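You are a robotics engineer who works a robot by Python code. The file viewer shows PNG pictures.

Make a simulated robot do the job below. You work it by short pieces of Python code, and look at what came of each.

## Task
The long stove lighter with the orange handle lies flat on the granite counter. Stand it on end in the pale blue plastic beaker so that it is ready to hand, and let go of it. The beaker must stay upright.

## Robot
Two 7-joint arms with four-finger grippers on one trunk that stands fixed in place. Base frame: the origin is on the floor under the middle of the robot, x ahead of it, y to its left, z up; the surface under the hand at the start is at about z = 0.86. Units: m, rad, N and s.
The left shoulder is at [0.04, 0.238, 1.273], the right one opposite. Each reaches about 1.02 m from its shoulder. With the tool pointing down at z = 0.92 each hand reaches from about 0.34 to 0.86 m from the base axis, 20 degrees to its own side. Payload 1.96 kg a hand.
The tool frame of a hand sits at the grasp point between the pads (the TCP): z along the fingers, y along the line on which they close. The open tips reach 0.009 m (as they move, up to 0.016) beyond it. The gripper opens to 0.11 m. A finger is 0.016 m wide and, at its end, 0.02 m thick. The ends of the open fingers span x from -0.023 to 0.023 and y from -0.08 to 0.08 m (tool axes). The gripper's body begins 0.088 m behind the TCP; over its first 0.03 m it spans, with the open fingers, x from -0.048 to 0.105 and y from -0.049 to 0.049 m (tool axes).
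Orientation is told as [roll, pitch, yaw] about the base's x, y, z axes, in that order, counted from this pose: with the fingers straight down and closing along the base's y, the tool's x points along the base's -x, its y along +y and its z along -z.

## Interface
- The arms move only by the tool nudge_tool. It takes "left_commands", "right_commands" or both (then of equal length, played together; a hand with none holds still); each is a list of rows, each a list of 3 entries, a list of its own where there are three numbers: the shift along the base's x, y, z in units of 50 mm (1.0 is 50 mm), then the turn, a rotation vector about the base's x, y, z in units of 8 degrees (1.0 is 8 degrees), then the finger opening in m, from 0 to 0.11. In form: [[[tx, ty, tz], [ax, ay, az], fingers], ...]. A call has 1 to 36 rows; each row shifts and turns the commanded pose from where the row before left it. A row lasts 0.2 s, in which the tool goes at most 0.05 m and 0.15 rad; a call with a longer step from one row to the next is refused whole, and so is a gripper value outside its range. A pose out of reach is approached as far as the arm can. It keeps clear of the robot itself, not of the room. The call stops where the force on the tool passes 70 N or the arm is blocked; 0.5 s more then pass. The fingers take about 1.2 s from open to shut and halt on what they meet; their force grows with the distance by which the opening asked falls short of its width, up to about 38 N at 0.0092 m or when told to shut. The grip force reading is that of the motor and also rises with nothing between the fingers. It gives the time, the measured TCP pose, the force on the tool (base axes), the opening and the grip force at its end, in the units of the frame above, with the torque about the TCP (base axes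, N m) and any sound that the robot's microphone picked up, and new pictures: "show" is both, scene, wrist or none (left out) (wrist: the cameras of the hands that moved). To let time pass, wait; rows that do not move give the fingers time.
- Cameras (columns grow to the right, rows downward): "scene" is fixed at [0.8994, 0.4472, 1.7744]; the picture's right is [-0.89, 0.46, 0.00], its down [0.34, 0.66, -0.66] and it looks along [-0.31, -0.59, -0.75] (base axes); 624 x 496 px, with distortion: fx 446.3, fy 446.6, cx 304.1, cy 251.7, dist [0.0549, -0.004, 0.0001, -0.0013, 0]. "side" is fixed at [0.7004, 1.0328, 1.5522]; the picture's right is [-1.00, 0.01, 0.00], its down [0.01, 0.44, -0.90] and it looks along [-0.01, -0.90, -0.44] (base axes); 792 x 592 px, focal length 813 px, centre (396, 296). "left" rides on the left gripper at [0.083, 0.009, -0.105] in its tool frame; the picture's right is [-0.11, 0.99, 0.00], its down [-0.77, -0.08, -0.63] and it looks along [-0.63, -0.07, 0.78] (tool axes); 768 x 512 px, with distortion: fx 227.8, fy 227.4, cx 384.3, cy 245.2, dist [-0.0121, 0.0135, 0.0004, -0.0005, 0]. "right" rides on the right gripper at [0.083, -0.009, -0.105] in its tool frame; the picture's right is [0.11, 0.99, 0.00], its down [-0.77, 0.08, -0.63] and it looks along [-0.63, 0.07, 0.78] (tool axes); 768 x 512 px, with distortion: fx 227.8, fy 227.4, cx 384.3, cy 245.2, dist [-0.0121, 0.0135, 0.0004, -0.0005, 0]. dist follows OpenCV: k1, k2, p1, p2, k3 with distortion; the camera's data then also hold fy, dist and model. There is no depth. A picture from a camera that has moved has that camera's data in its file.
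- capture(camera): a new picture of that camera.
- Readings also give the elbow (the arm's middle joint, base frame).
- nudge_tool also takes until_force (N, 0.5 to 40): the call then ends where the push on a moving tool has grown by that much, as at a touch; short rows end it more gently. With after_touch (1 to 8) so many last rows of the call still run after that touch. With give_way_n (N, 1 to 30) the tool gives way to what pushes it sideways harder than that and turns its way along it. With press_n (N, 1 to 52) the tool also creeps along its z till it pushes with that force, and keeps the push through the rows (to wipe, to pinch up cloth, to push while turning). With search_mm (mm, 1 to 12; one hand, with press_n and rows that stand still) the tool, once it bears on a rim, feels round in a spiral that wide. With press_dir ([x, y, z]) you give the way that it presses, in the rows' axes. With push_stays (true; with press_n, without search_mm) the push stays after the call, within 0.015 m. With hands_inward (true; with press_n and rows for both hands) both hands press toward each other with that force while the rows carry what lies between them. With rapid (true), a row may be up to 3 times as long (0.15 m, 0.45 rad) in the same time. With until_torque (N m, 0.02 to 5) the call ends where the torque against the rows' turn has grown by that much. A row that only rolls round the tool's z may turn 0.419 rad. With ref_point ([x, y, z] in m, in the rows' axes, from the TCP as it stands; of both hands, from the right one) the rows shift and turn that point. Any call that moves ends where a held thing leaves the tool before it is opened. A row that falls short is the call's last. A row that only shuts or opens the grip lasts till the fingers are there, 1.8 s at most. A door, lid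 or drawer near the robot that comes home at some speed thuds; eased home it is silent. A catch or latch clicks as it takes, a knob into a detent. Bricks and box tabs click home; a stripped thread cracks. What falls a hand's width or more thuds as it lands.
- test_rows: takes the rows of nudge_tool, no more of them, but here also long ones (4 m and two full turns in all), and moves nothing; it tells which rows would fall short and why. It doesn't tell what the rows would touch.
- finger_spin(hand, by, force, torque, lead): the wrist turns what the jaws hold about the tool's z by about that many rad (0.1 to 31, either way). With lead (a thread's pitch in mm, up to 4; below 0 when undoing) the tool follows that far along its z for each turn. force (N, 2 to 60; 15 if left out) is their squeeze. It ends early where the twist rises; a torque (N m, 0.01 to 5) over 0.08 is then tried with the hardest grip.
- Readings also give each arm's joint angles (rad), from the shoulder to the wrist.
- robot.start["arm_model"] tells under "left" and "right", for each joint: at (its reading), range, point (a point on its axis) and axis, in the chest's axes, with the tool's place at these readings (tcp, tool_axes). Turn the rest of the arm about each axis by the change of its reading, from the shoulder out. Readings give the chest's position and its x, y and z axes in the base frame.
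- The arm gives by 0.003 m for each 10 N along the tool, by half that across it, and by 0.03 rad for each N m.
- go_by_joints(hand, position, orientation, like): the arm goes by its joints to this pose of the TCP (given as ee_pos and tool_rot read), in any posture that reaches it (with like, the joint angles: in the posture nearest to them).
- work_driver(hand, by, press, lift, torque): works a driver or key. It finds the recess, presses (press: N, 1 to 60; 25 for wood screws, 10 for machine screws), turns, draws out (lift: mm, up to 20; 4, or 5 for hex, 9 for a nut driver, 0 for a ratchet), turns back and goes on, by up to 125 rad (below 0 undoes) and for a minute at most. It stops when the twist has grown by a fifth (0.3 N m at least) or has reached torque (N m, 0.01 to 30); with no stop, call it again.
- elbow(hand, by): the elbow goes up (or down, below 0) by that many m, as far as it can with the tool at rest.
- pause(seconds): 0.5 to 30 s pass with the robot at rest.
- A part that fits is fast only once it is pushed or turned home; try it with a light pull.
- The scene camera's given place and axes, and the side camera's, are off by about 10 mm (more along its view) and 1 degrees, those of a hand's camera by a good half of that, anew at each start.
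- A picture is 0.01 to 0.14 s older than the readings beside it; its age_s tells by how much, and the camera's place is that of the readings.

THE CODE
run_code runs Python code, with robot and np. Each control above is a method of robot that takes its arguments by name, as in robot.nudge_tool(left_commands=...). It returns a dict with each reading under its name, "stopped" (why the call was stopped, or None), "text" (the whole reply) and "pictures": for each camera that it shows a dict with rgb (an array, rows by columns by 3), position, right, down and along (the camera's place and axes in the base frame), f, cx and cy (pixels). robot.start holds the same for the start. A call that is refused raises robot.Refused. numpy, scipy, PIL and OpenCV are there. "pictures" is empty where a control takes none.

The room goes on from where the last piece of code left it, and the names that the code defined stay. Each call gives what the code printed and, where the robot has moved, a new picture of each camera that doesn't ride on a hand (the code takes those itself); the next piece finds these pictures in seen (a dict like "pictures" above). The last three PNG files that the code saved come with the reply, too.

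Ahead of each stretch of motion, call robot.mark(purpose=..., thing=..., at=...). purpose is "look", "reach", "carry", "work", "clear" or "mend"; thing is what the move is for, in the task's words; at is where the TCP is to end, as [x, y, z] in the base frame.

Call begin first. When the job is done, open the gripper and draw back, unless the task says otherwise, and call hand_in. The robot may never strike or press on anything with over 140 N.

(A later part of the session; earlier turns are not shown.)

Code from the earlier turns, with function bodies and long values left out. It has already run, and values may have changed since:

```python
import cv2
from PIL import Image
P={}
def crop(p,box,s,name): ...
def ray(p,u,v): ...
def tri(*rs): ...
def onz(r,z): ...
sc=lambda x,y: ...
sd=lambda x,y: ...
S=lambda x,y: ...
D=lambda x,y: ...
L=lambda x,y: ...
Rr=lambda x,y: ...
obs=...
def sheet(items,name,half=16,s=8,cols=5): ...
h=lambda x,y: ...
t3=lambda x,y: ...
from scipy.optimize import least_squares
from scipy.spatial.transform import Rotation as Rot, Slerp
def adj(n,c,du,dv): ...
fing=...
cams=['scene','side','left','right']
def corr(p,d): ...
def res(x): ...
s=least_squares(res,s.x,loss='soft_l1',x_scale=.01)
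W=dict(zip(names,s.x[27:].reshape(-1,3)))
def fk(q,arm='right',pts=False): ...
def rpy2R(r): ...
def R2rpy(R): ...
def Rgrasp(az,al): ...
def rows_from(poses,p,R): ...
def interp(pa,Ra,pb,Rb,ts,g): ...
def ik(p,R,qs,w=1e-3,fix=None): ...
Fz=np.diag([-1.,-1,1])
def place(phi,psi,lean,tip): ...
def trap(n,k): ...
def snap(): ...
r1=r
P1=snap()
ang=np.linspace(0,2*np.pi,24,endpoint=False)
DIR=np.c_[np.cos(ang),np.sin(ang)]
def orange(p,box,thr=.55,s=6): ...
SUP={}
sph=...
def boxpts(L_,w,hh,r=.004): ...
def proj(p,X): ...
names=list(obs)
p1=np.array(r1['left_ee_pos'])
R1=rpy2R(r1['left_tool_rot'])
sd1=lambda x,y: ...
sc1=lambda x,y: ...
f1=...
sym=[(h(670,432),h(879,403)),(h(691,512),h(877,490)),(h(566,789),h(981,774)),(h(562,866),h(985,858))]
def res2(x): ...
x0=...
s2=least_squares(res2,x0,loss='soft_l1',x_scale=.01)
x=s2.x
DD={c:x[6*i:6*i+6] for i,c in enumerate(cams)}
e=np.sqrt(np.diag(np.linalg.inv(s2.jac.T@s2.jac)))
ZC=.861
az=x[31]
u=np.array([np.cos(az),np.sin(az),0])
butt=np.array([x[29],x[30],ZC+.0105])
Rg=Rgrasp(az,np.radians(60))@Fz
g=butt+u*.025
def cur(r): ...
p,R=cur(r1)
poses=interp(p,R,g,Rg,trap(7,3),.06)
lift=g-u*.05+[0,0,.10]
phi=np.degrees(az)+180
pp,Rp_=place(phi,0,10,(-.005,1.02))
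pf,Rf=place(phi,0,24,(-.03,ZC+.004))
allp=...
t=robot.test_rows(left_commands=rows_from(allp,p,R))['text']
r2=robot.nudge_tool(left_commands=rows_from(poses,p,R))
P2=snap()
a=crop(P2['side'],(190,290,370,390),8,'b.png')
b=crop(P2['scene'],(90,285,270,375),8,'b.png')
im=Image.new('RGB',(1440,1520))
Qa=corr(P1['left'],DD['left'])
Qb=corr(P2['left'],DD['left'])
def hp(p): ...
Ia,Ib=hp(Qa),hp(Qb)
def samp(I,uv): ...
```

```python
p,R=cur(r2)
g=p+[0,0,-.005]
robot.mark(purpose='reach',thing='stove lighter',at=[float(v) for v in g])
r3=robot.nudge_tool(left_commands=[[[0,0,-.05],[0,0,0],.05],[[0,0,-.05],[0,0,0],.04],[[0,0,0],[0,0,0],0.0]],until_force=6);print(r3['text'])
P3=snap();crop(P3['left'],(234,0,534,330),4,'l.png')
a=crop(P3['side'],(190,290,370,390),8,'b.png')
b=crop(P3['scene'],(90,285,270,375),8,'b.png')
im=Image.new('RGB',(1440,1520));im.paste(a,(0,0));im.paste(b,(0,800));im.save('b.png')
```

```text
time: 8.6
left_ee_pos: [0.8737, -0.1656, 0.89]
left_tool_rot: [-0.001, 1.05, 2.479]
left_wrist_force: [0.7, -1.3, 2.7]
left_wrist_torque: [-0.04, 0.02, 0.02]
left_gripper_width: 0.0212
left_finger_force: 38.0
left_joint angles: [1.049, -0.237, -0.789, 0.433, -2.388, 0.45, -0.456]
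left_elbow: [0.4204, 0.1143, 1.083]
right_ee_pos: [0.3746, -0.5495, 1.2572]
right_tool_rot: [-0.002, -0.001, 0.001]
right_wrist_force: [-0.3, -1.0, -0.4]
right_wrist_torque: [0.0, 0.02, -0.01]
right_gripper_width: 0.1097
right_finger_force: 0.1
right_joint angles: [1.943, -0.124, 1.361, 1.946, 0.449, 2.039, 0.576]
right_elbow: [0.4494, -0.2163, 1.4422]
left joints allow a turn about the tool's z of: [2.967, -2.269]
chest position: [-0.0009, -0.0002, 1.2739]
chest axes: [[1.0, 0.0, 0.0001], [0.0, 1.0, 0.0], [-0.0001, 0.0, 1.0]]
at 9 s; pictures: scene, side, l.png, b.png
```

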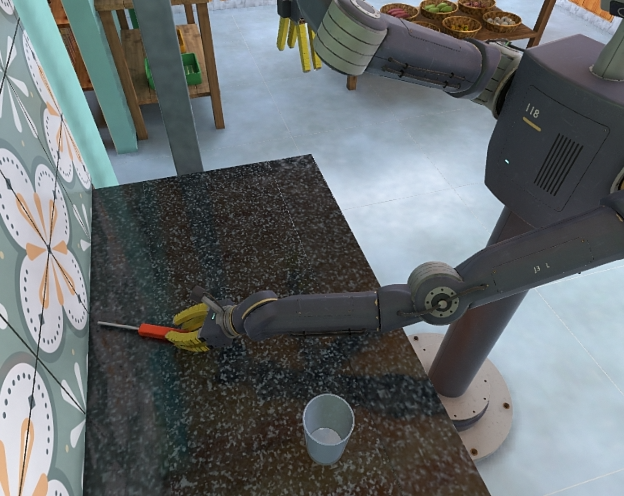

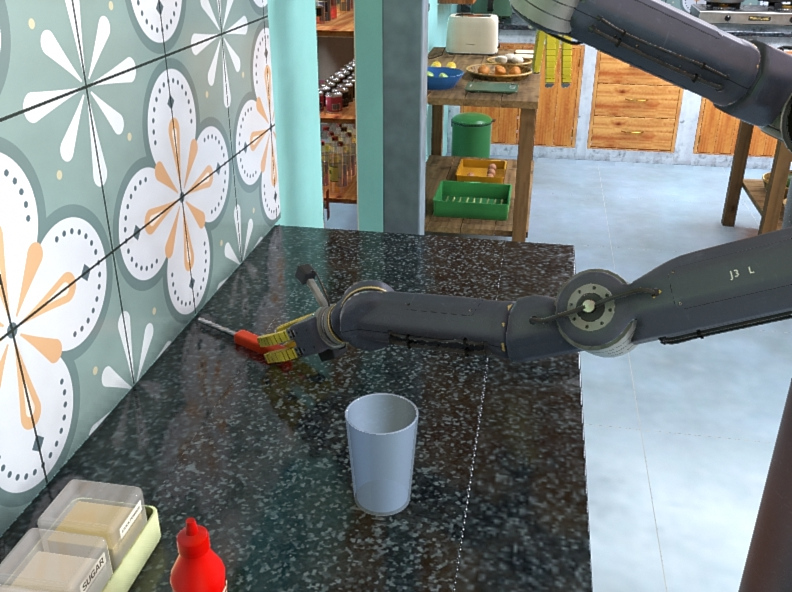

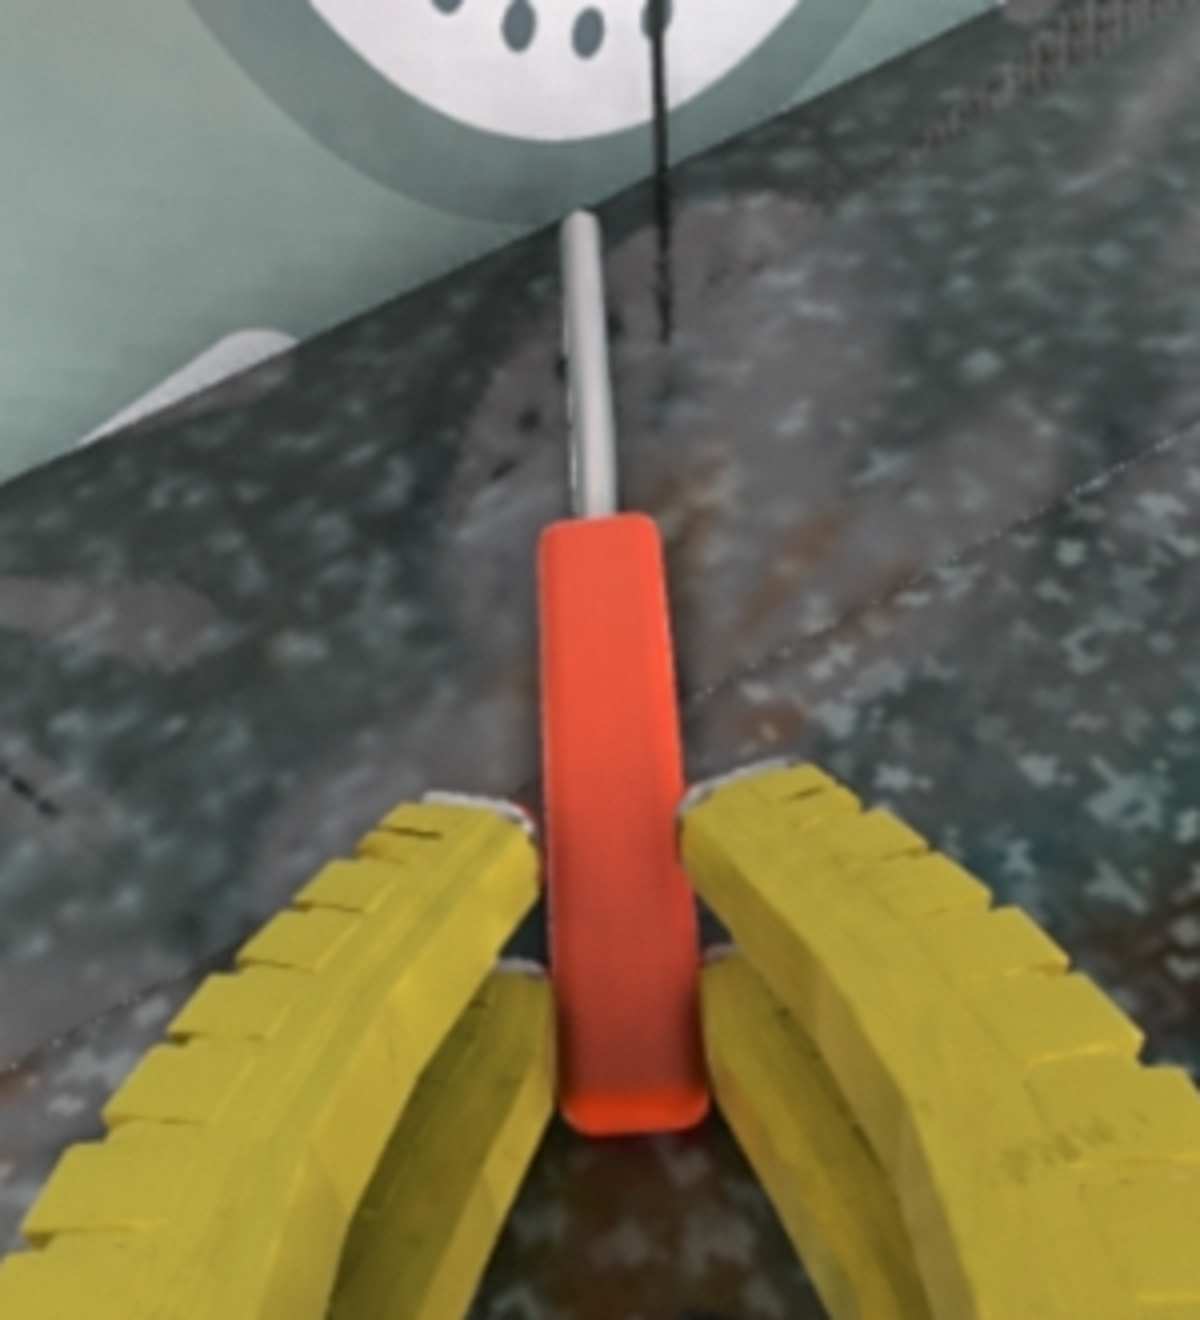

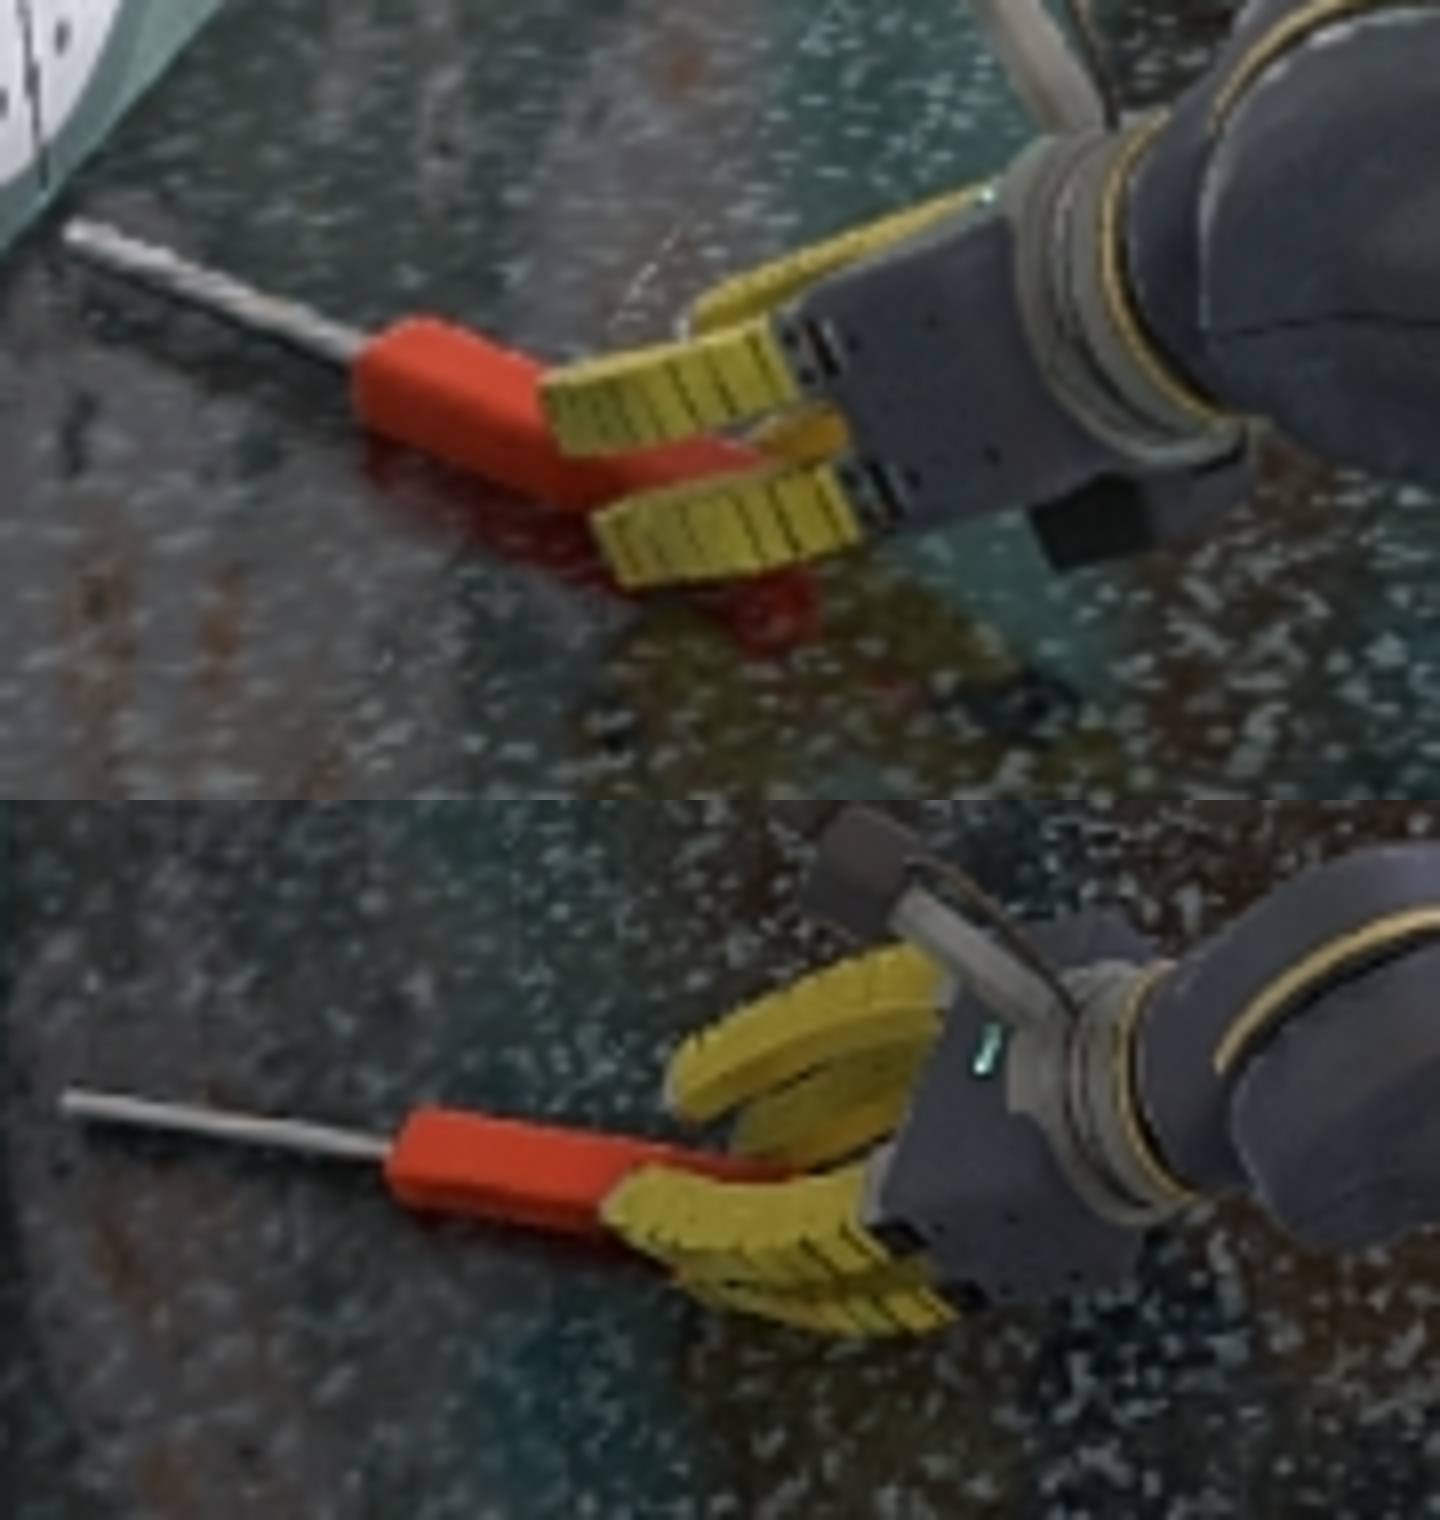

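```python
g,Rg=cur(r3)
Q={c:corr(P[c],DD[c]) for c in cams}
l4=lambda x,y:(234+x/4-.5,y/4-.5)
tipW=tri(ray(Q['side'],*sd1(65,228)),ray(Q['scene'],90+62/8-.5,285+300/8-.5),ray(corr(P3['left'],DD['left']),*l4(580,218)));print(tipW)
tipT=Rg.T@(tipW[0]-g);print(tipT)
B=np.array([.7015,.196,0])
pp,Rp_=place(phi,0,12,(-.005,1.025));pf,Rf=place(phi,0,24,(-.03,ZC+.004))
c1=g+np.array([-.035,.03,.25]);rv=Rot.from_matrix(Rp_@Rg.T).as_rotvec()
def carry(t): return ((1-t)**2*g+2*t*(1-t)*c1+t*t*pp,Rot.from_rotvec(rv*(3*t*t-2*t**3)).as_matrix()@Rg,0.)
for t in np.linspace(0,1,11):
    a,b,_=carry(t);print(a,a+b@tipT,a-.228*b[:,2])
seg1=[carry(t) for t in .16*trap(6,3)]
seg2=[carry(t) for t in .16+.84*trap(19,4)]
t=robot.test_rows(left_commands=rows_from(seg1+seg2+interp(pp,Rp_,pf,Rf,[.33,.67,1],0)+[(pf-.12*Rf[:,2],Rf,0)],g,Rg))['text'];print(t)
assert 'every row' in t
robot.mark(purpose='carry',thing='stove lighter',at=[float(v) for v in pp])
r4=robot.nudge_tool(left_commands=rows_from(seg1,g,Rg));print(r4['text'])
P4=snap();crop(P4['left'],(234,0,534,330),4,'l.png')
```

```text
(array([ 1.0322, -0.2878,  0.8734]), [0.0011, 0.0011, 0.0008])
[ 0.0852 -0.001   0.1819]
[ 0.8737 -0.1656  0.89  ] [ 1.0322 -0.2878  0.8734] [ 0.7176 -0.0441  1.0034]
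[ 0.8655 -0.1565  0.9383] [ 1.0234 -0.2782  0.9141] [ 0.713  -0.0377  1.0593]
[ 0.855  -0.1411  0.9834] [ 1.0101 -0.2606  0.9386] [ 0.7131 -0.0307  1.1236]
[ 0.842  -0.1194  1.0251] [ 0.99   -0.2333  0.9511] [ 0.7187 -0.0234  1.1911]
[ 0.8267 -0.0915  1.0635] [ 0.9614 -0.1951  0.9563] [ 0.7297 -0.016   1.2555]
[ 0.8091 -0.0574  1.0986] [ 0.924  -0.1456  0.9595] [ 0.7444 -0.007   1.3113]
[ 0.7891 -0.0169  1.1304] [ 0.8797 -0.0862  0.965 ] [0.7593 0.0062 1.3552]
[0.7667 0.0298 1.1588] [ 0.8317 -0.0196  0.9753] [0.7702 0.027  1.3868]
[0.7419 0.0827 1.184 ] [0.7841 0.0511 0.9902] [0.7727 0.0587 1.4086]
[0.7148 0.1419 1.2058] [0.7409 0.1228 1.0076] [0.7638 0.1037 1.4252]
[0.6852 0.2074 1.2243] [0.7054 0.1929 1.025 ] [0.7408 0.1641 1.4411]
every row is in reach
time: 10.3
left_ee_pos: [0.8588, -0.1481, 0.9636]
left_tool_rot: [0.001, 0.954, 2.487]
left_wrist_force: [0.7, 0.4, 0.2]
left_wrist_torque: [0.02, 0.02, -0.01]
left_gripper_width: 0.0212
left_finger_force: 38.1
left_joint angles: [1.115, -0.065, -1.033, 0.833, -2.599, 0.798, -0.07]
left_elbow: [0.4405, 0.1817, 1.0966]
right_ee_pos: [0.3748, -0.5496, 1.2571]
right_tool_rot: [-0.002, -0.001, 0.001]
right_wrist_force: [-1.5, 0.6, 0.6]
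right_wrist_torque: [0.01, 0.0, 0.03]
right_gripper_width: 0.1097
right_finger_force: 0.1
right_joint angles: [1.943, -0.124, 1.361, 1.946, 0.449, 2.039, 0.576]
right_elbow: [0.4494, -0.2163, 1.4422]
left joints allow a turn about the tool's z of: [4.538, -3.316]
chest position: [-0.0008, -0.0002, 1.2739]
chest axes: [[1.0, 0.0, 0.0], [0.0, 1.0, 0.0], [0.0, 0.0, 1.0]]
at 10 s; pictures: scene, side, l.png
```

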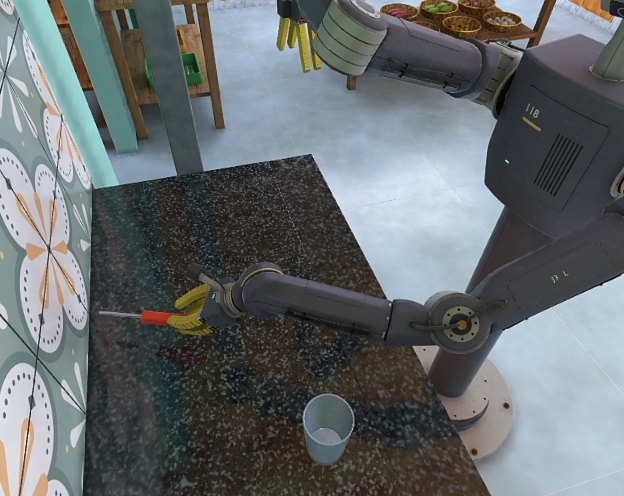

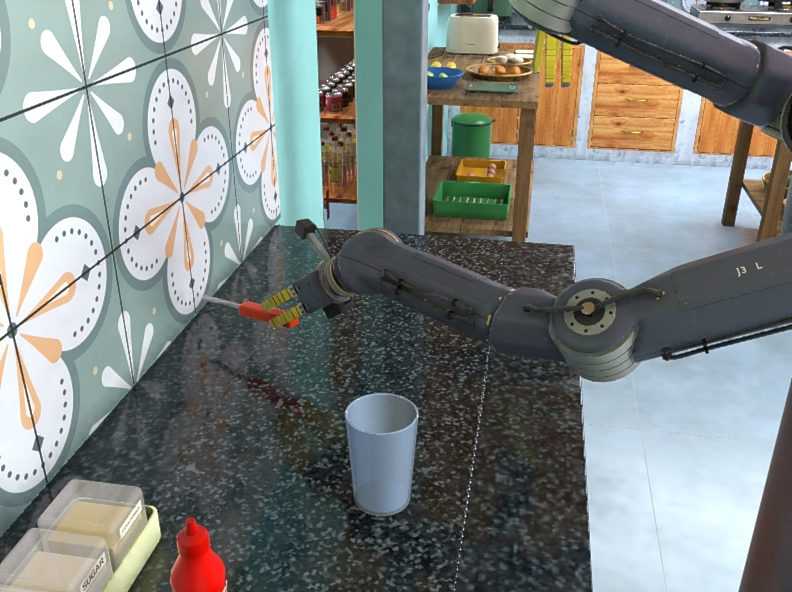

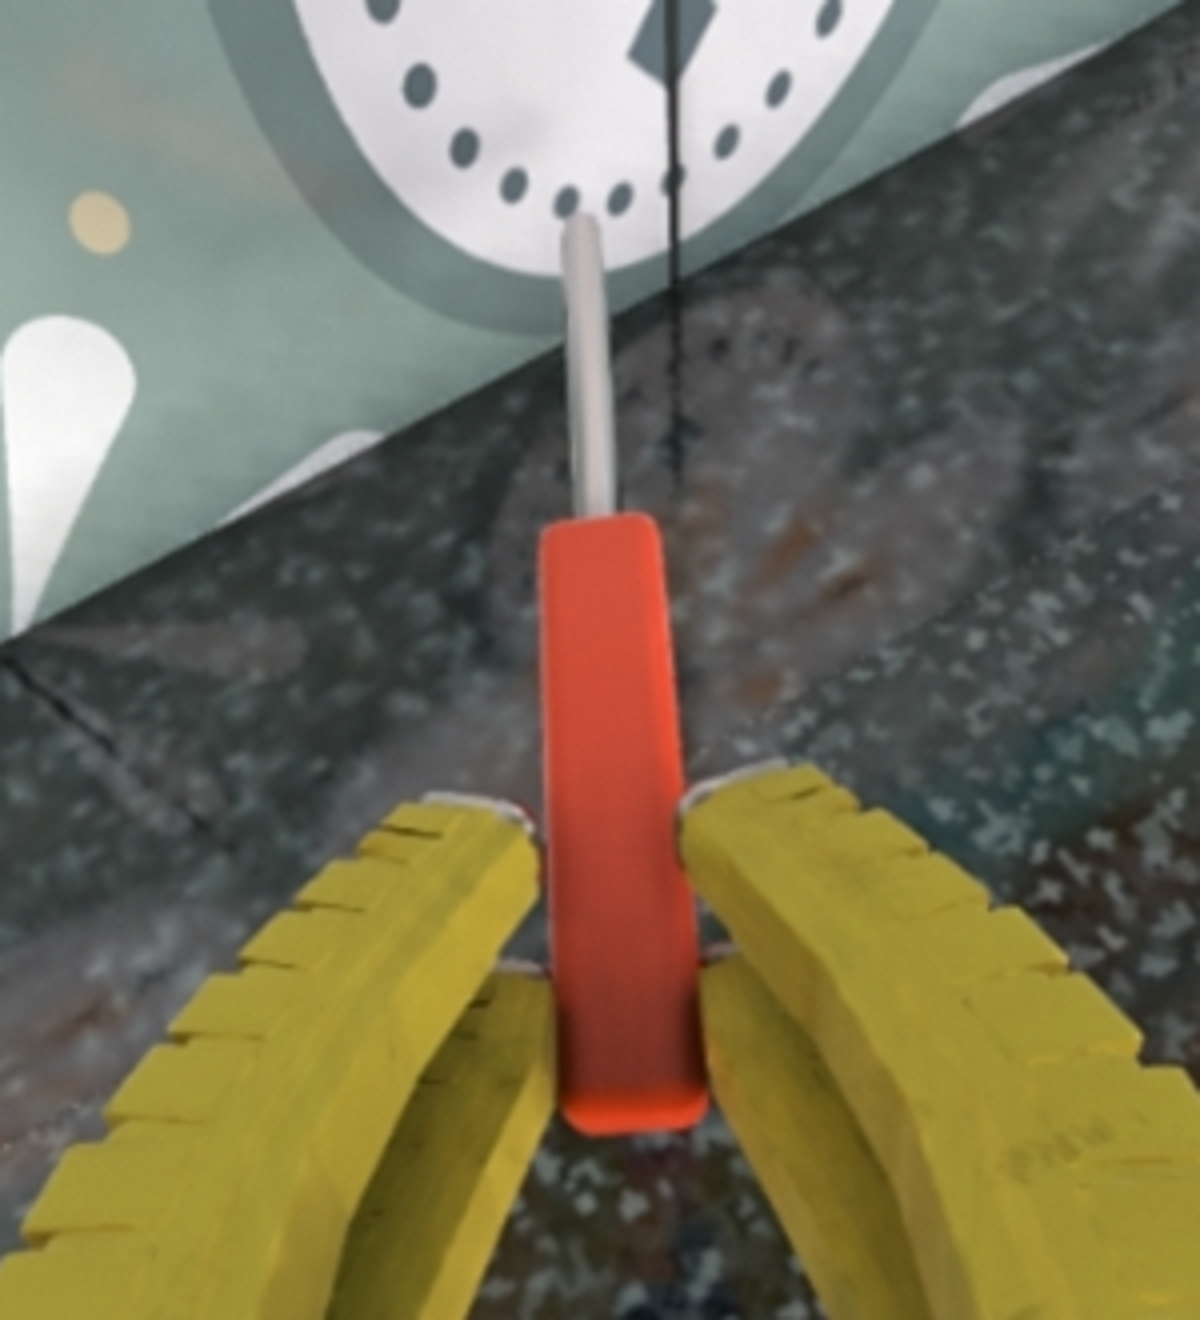

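```python
rows=rows_from(seg2,seg1[-1][0],seg1[-1][1])
t=robot.test_rows(left_commands=rows)['text'];print(t)
assert 'every row' in t
robot.mark(purpose='carry',thing='stove lighter',at=[float(v) for v in pp])
r5=robot.nudge_tool(left_commands=rows);print(r5['text']);print(pp,R2rpy(Rp_))
P5=snap();crop(P5['left'],(234,0,534,330),4,'l.png');crop(P5['right'],(560,220,768,460),5,'r.png')
```

```text
every row is in reach
time: 14.5
left_ee_pos: [0.6871, 0.2073, 1.2207]
left_tool_rot: [0.0, -0.315, 2.479]
left_wrist_force: [-0.6, -0.6, -0.7]
left_wrist_torque: [0.01, -0.05, -0.02]
left_gripper_width: 0.0212
left_finger_force: 38.0
left_joint angles: [1.92, 0.311, -1.859, 0.988, -2.189, 2.496, -1.009]
left_elbow: [0.4503, 0.3455, 1.412]
right_ee_pos: [0.3748, -0.5496, 1.2571]
right_tool_rot: [-0.002, -0.001, 0.001]
right_wrist_force: [-0.2, -0.3, 0.4]
right_wrist_torque: [0.06, 0.01, -0.01]
right_gripper_width: 0.1097
right_finger_force: 0.1
right_joint angles: [1.943, -0.124, 1.361, 1.946, 0.449, 2.04, 0.576]
right_elbow: [0.4494, -0.2163, 1.4422]
left joints allow a turn about the tool's z of: [2.094, -4.189]
chest position: [-0.0007, -0.0003, 1.2739]
chest axes: [[1.0, 0.0, -0.0001], [0.0, 1.0, 0.0001], [0.0001, -0.0001, 1.0]]
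[0.6852 0.2074 1.2243] [ 0.     -0.3142  2.4799]
at 14 s; pictures: scene, side, l.png, r.png
```

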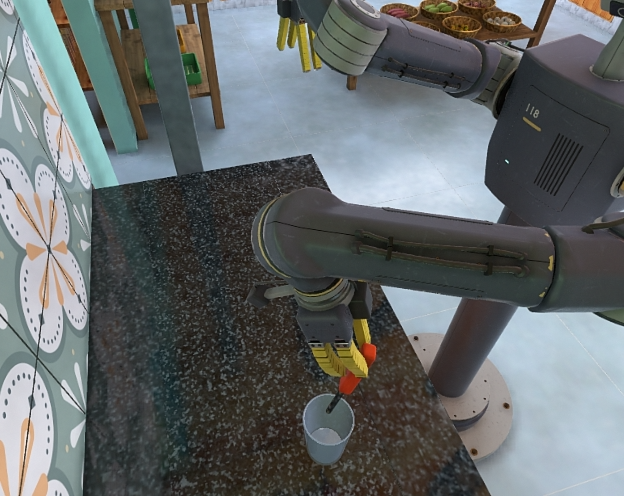

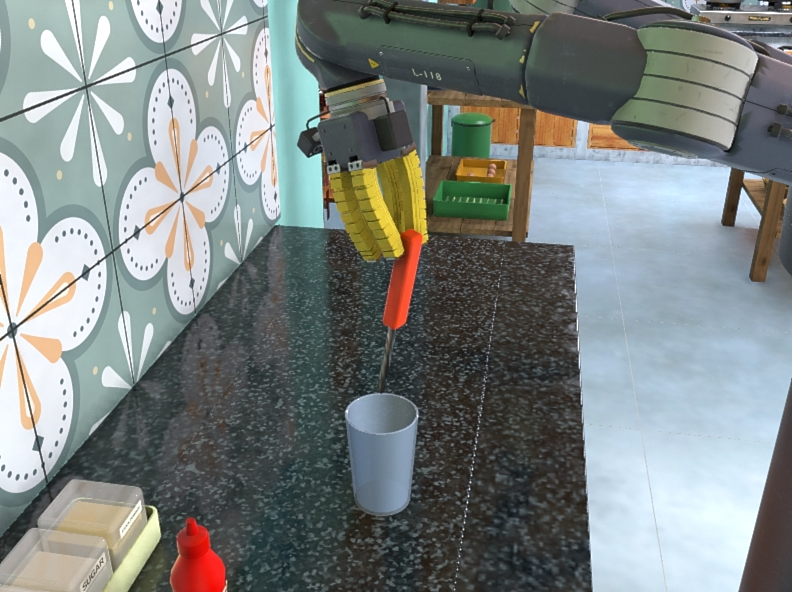

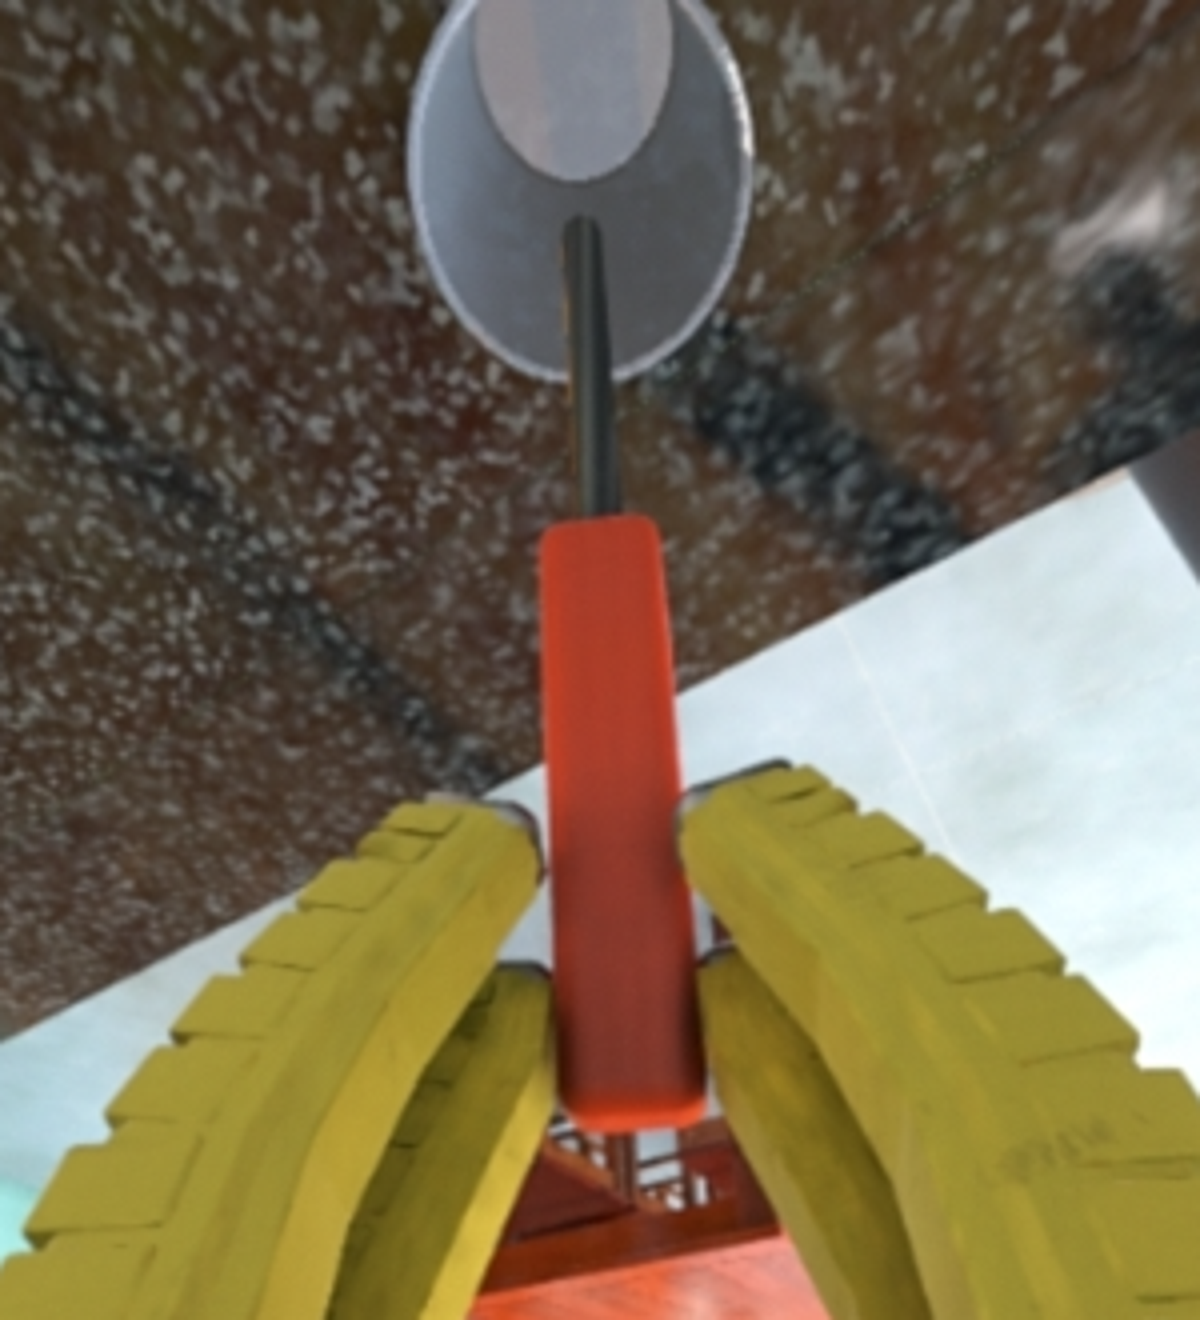

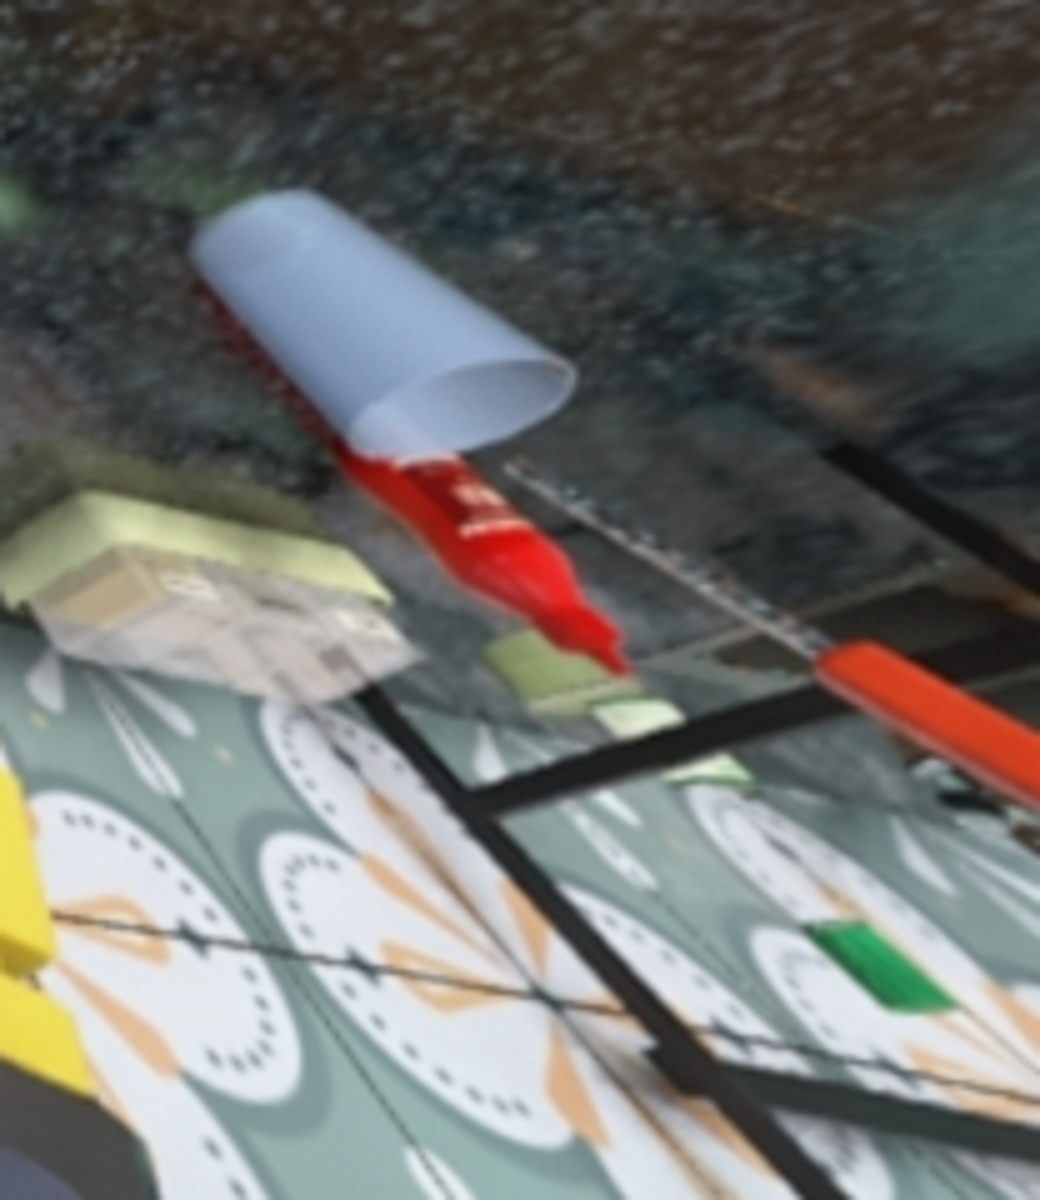

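```python
Q5=corr(P5['left'],DD['left'])
rim=[(Q['scene'],S(*k)) for k in [(131,270),(482,282),(303,100),(312,454)]]+[(Q['side'],D(*k)) for k in [(711,168),(1069,172),(888,69),(890,271)]]+[(Q5,l4(*k)) for k in [(413,160),(748,160),(458,0),(704,0),(545,373),(640,368),(450,297),(710,297)]]
flo=[(Q['scene'],S(*k)) for k in [(183,385),(275,335),(393,418),(215,353),(350,358)]]+[(Q['side'],D(*k)) for k in [(890,497),(762,578),(1020,580),(890,660)]]+[(Q5,l4(*k)) for k in [(473,30),(672,30),(580,181),(502,130),(646,130)]]
bot=[(Q['side'],D(*k)) for k in [(890,679),(752,590),(1030,592)]]+[(Q['scene'],S(*k)) for k in [(280,595)]]
def cres(pts,c,z,r): return [np.linalg.norm(onz(ray(p,*uv),z)[:2]-c)-r for p,uv in pts]
sb=least_squares(lambda y:np.r_[cres(rim,y[:2],y[2],y[3]),cres(flo,y[:2],y[4],y[5]),cres(bot,y[:2],y[6],y[7])],[.70,.196,.99,.043,.865,.033,.86,.036])
print(sb.x,np.round(sb.fun*1000,1))
p5,R5=cur(r5)
tw=p5+R5@tipT;print(tw)
dT=Rg.T@u
nk=tw-R5@dT*.1047;bt=tw-R5@dT*.222
its=[]
for n,X in [('tip',tw),('neck',nk),('butt',bt)]:
    for c in ['scene','side','right','left']:
        q=corr(P5[c],DD[c]);its.append((n+' '+c,P5[c],tuple(proj(q,X)[0])))
sheet(its,'a.png',half=20,s=8,cols=4)
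```

```text
[0.7017 0.1953 0.9911 0.0438 0.8647 0.0329 0.8619 0.0357] [-0.3 -0.3  0.3 -0.6 -0.8  0.8 -0.  -0.2  0.1 -0.5  1.   1.3 -0.1  0.3
  0.2 -1.2  0.1 -0.3  0.1 -0.   0.3 -0.9  0.   0.7 -0.8  1.  -0.2  0.9
  0.1 -1.1  0.2 -0.   0.6 -0.7]
[0.7072 0.1929 1.0214]
at 14 s; pictures: a.png
```

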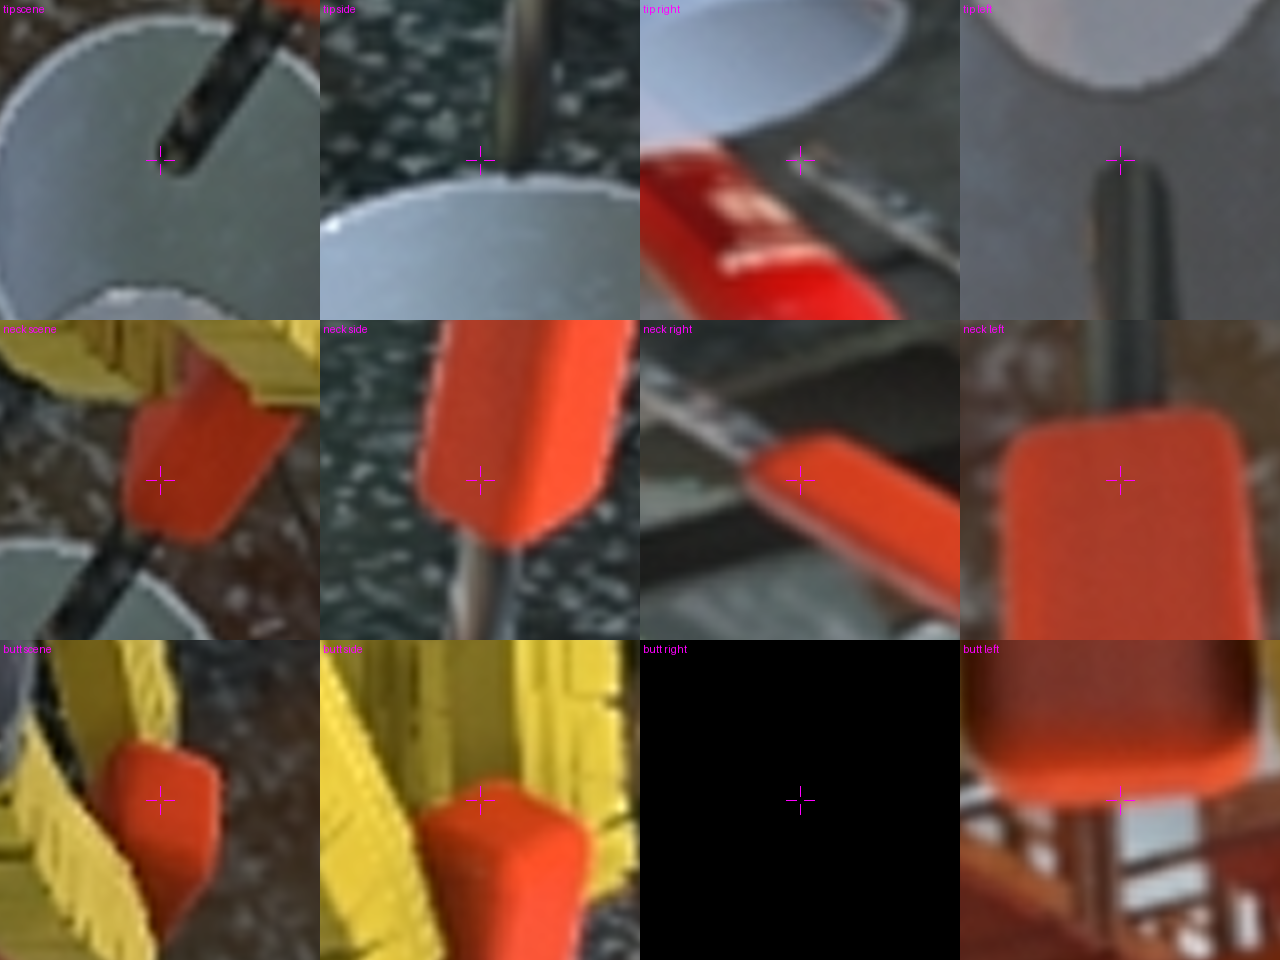

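```python
def tri_off(X,PP,offs): return tri(*[ray(corr(PP[c],DD[c]),*(proj(corr(PP[c],DD[c]),X)[0]+np.array(o)/8)) for c,o in offs.items()])
T5=tri_off(tw,P5,{'scene':(13,1),'side':(35,13),'right':(0,-2),'left':(8,14)})
N5=tri_off(nk,P5,{'scene':(12,17),'side':(31,25),'right':(-5,-13)})
B5=tri_off(bt,P5,{'scene':(8,-15),'side':(25,22)})
print(T5,T5[0]-tw);print(N5,N5[0]-nk);print(B5,B5[0]-bt)
BC=np.r_[sb.x[:2],0];zr=.9911;zf=.8647;rin=.0425;rfl=.0329
l=-u
def lighter_pts(tip,Rl):  # Rl: x = tip->butt, y = across
    hp_=boxpts(.1175,.0222,.021)+[.1047,0,0]
    ring=hp_[np.abs(hp_[:,0]-(.1047+.004))<1e-4]
    hp_=np.vstack([ring+[k,0,0] for k in np.linspace(0,.11,111)])
    a=np.linspace(0,2*np.pi,16,endpoint=False)
    nk_=np.vstack([np.c_[np.full(16,k),.004*np.cos(a),.004*np.sin(a)] for k in np.linspace(0,.1,21)])
    return nk_@Rl.T+tip,hp_@Rl.T+tip
def gaps(tip,lean):
    ax=l*np.sin(np.radians(lean))+[0,0,np.cos(np.radians(lean))];y=np.cross([0,0,1],l);Rl=np.c_[ax,y,np.cross(ax,y)]
    o=[]
    for pts in lighter_pts(tip,Rl):
        m=pts[:,2]<zr
        o.append((rfl+(rin-rfl)*(pts[m,2]-zf)/(zr-zf)-np.linalg.norm(pts[m,:2]-BC[:2],axis=1)).min() if m.any() else 1)
    return np.round(np.array(o+[lighter_pts(tip,Rl)[0][:,2].min()-zf])*1000,1)
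for ln in [21,22,23,24,25]: print(ln,gaps(BC-l*.029+[0,0,zf+.0017],ln),gaps(BC-l*.027+[0,0,zf+.0017],ln))
print(gaps(BC-l*.021+[0,0,zf+.010],20))
```

```text
(array([0.7045, 0.1935, 1.0202]), [0.0004, 0.0027, 0.0024, 0.0007]) [-0.0026  0.0006 -0.0012]
(array([0.688 , 0.2081, 1.1207]), [0.0011, 0.0021, 0.0014]) [-0.0023  0.002  -0.0032]
(array([0.6674, 0.2175, 1.2345]), [0.0005, 0.0005]) [-0.004  -0.0033 -0.0042]
21 [ 0.4 11.8  0.3] [2.4 9.9 0.3]
22 [0.4 9.  0.2] [2.4 7.1 0.2]
23 [0.5 6.5 0.1] [2.5 4.6 0.1]
24 [0.5 4.  0.1] [2.5 2.  0.1]
25 [0.5 1.4 0. ] [ 2.5 -0.5  0. ]
[9.  9.5 8.6]
at 14 s; pictures: none, as the robot has not moved
```

```python
tipT5=R5.T@(T5[0]-p5)
axl=np.cross([0,0,1],l)
tip6=BC-l*.021+[0,0,zf+.010]
poses=[]
for t in trap(13,4):
    tp=T5[0]+(tip6-T5[0])*t;ln=12+8*t
    R_=Rot.from_rotvec(axl*np.radians(ln-12)).as_matrix()@R5
    poses.append((tp-R_@tipT5,R_,0.));print(poses[-1][0],gaps(tp,ln))
rows=rows_from(poses,p5,R5)
t=robot.test_rows(left_commands=rows)['text'];print(t)
assert 'every row' in t
robot.mark(purpose='carry',thing='stove lighter',at=[float(v) for v in poses[-1][0]])
r6=robot.nudge_tool(left_commands=rows);print(r6['text']);print(R2rpy(poses[-1][1]))
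def views(PP):
    crop(PP['left'],(264,0,504,300),5,'l.png')
    a=crop(PP['scene'],(285,380,385,480),7,'b.png');b=crop(PP['side'],(325,340,465,520),6,'b.png');c=crop(PP['right'],(590,245,740,345),5,'b.png')
    im=Image.new('RGB',(1590,1200));im.paste(a,(0,0));im.paste(c,(0,700));im.paste(b,(750,0));im.save('b.png')
P6=snap();views(P6)
```

```text
[0.687  0.2074 1.2183] [1000.  1000.   152.3]
[0.6866 0.2077 1.2118] [1000.  1000.   145.9]
[0.686  0.2081 1.2013] [1000.  1000.   135.6]
[0.6852 0.2087 1.1867] [  31.  1000.   121.3]
[0.6843 0.2093 1.1704] [  27.9 1000.   105.4]
[0.6834 0.21   1.1541] [  24.8 1000.    89.6]
[0.6825 0.2106 1.1377] [  21.7 1000.    73.7]
[0.6817 0.2112 1.1213] [  18.6 1000.    57.8]
[0.6808 0.2119 1.1049] [  15.5 1000.    42. ]
[0.68   0.2124 1.09  ] [  12.7 1000.    27.7]
[0.6795 0.2128 1.0793] [10.7 12.3 17.4]
[0.6791 0.2131 1.0727] [ 9.5 10.1 11. ]
[0.679  0.2132 1.0702] [9.  9.5 8.6]
every row is in reach
time: 17.5
left_ee_pos: [0.6779, 0.2137, 1.0713]
left_tool_rot: [-0.003, -0.176, 2.477]
left_wrist_force: [-0.6, -1.0, -0.7]
left_wrist_torque: [-0.01, 0.02, 0.03]
left_gripper_width: 0.0212
left_finger_force: 37.6
left_joint angles: [1.62, 0.48, -1.599, 1.29, -2.272, 2.183, -0.618]
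left_elbow: [0.4499, 0.413, 1.2934]
right_ee_pos: [0.3747, -0.5496, 1.2571]
right_tool_rot: [-0.002, -0.001, 0.001]
right_wrist_force: [1.4, 0.3, 0.3]
right_wrist_torque: [0.01, 0.02, 0.02]
right_gripper_width: 0.1097
right_finger_force: 0.1
right_joint angles: [1.943, -0.124, 1.361, 1.946, 0.449, 2.04, 0.576]
right_elbow: [0.4494, -0.2163, 1.4422]
left joints allow a turn about the tool's z of: [2.443, -3.84]
chest position: [-0.0008, -0.0002, 1.2739]
chest axes: [[1.0, 0.0, 0.0], [0.0, 1.0, 0.0], [0.0, 0.0, 1.0]]
[-0.0001 -0.1754  2.479 ]
at 17 s; pictures: scene, side, l.png, b.png
```

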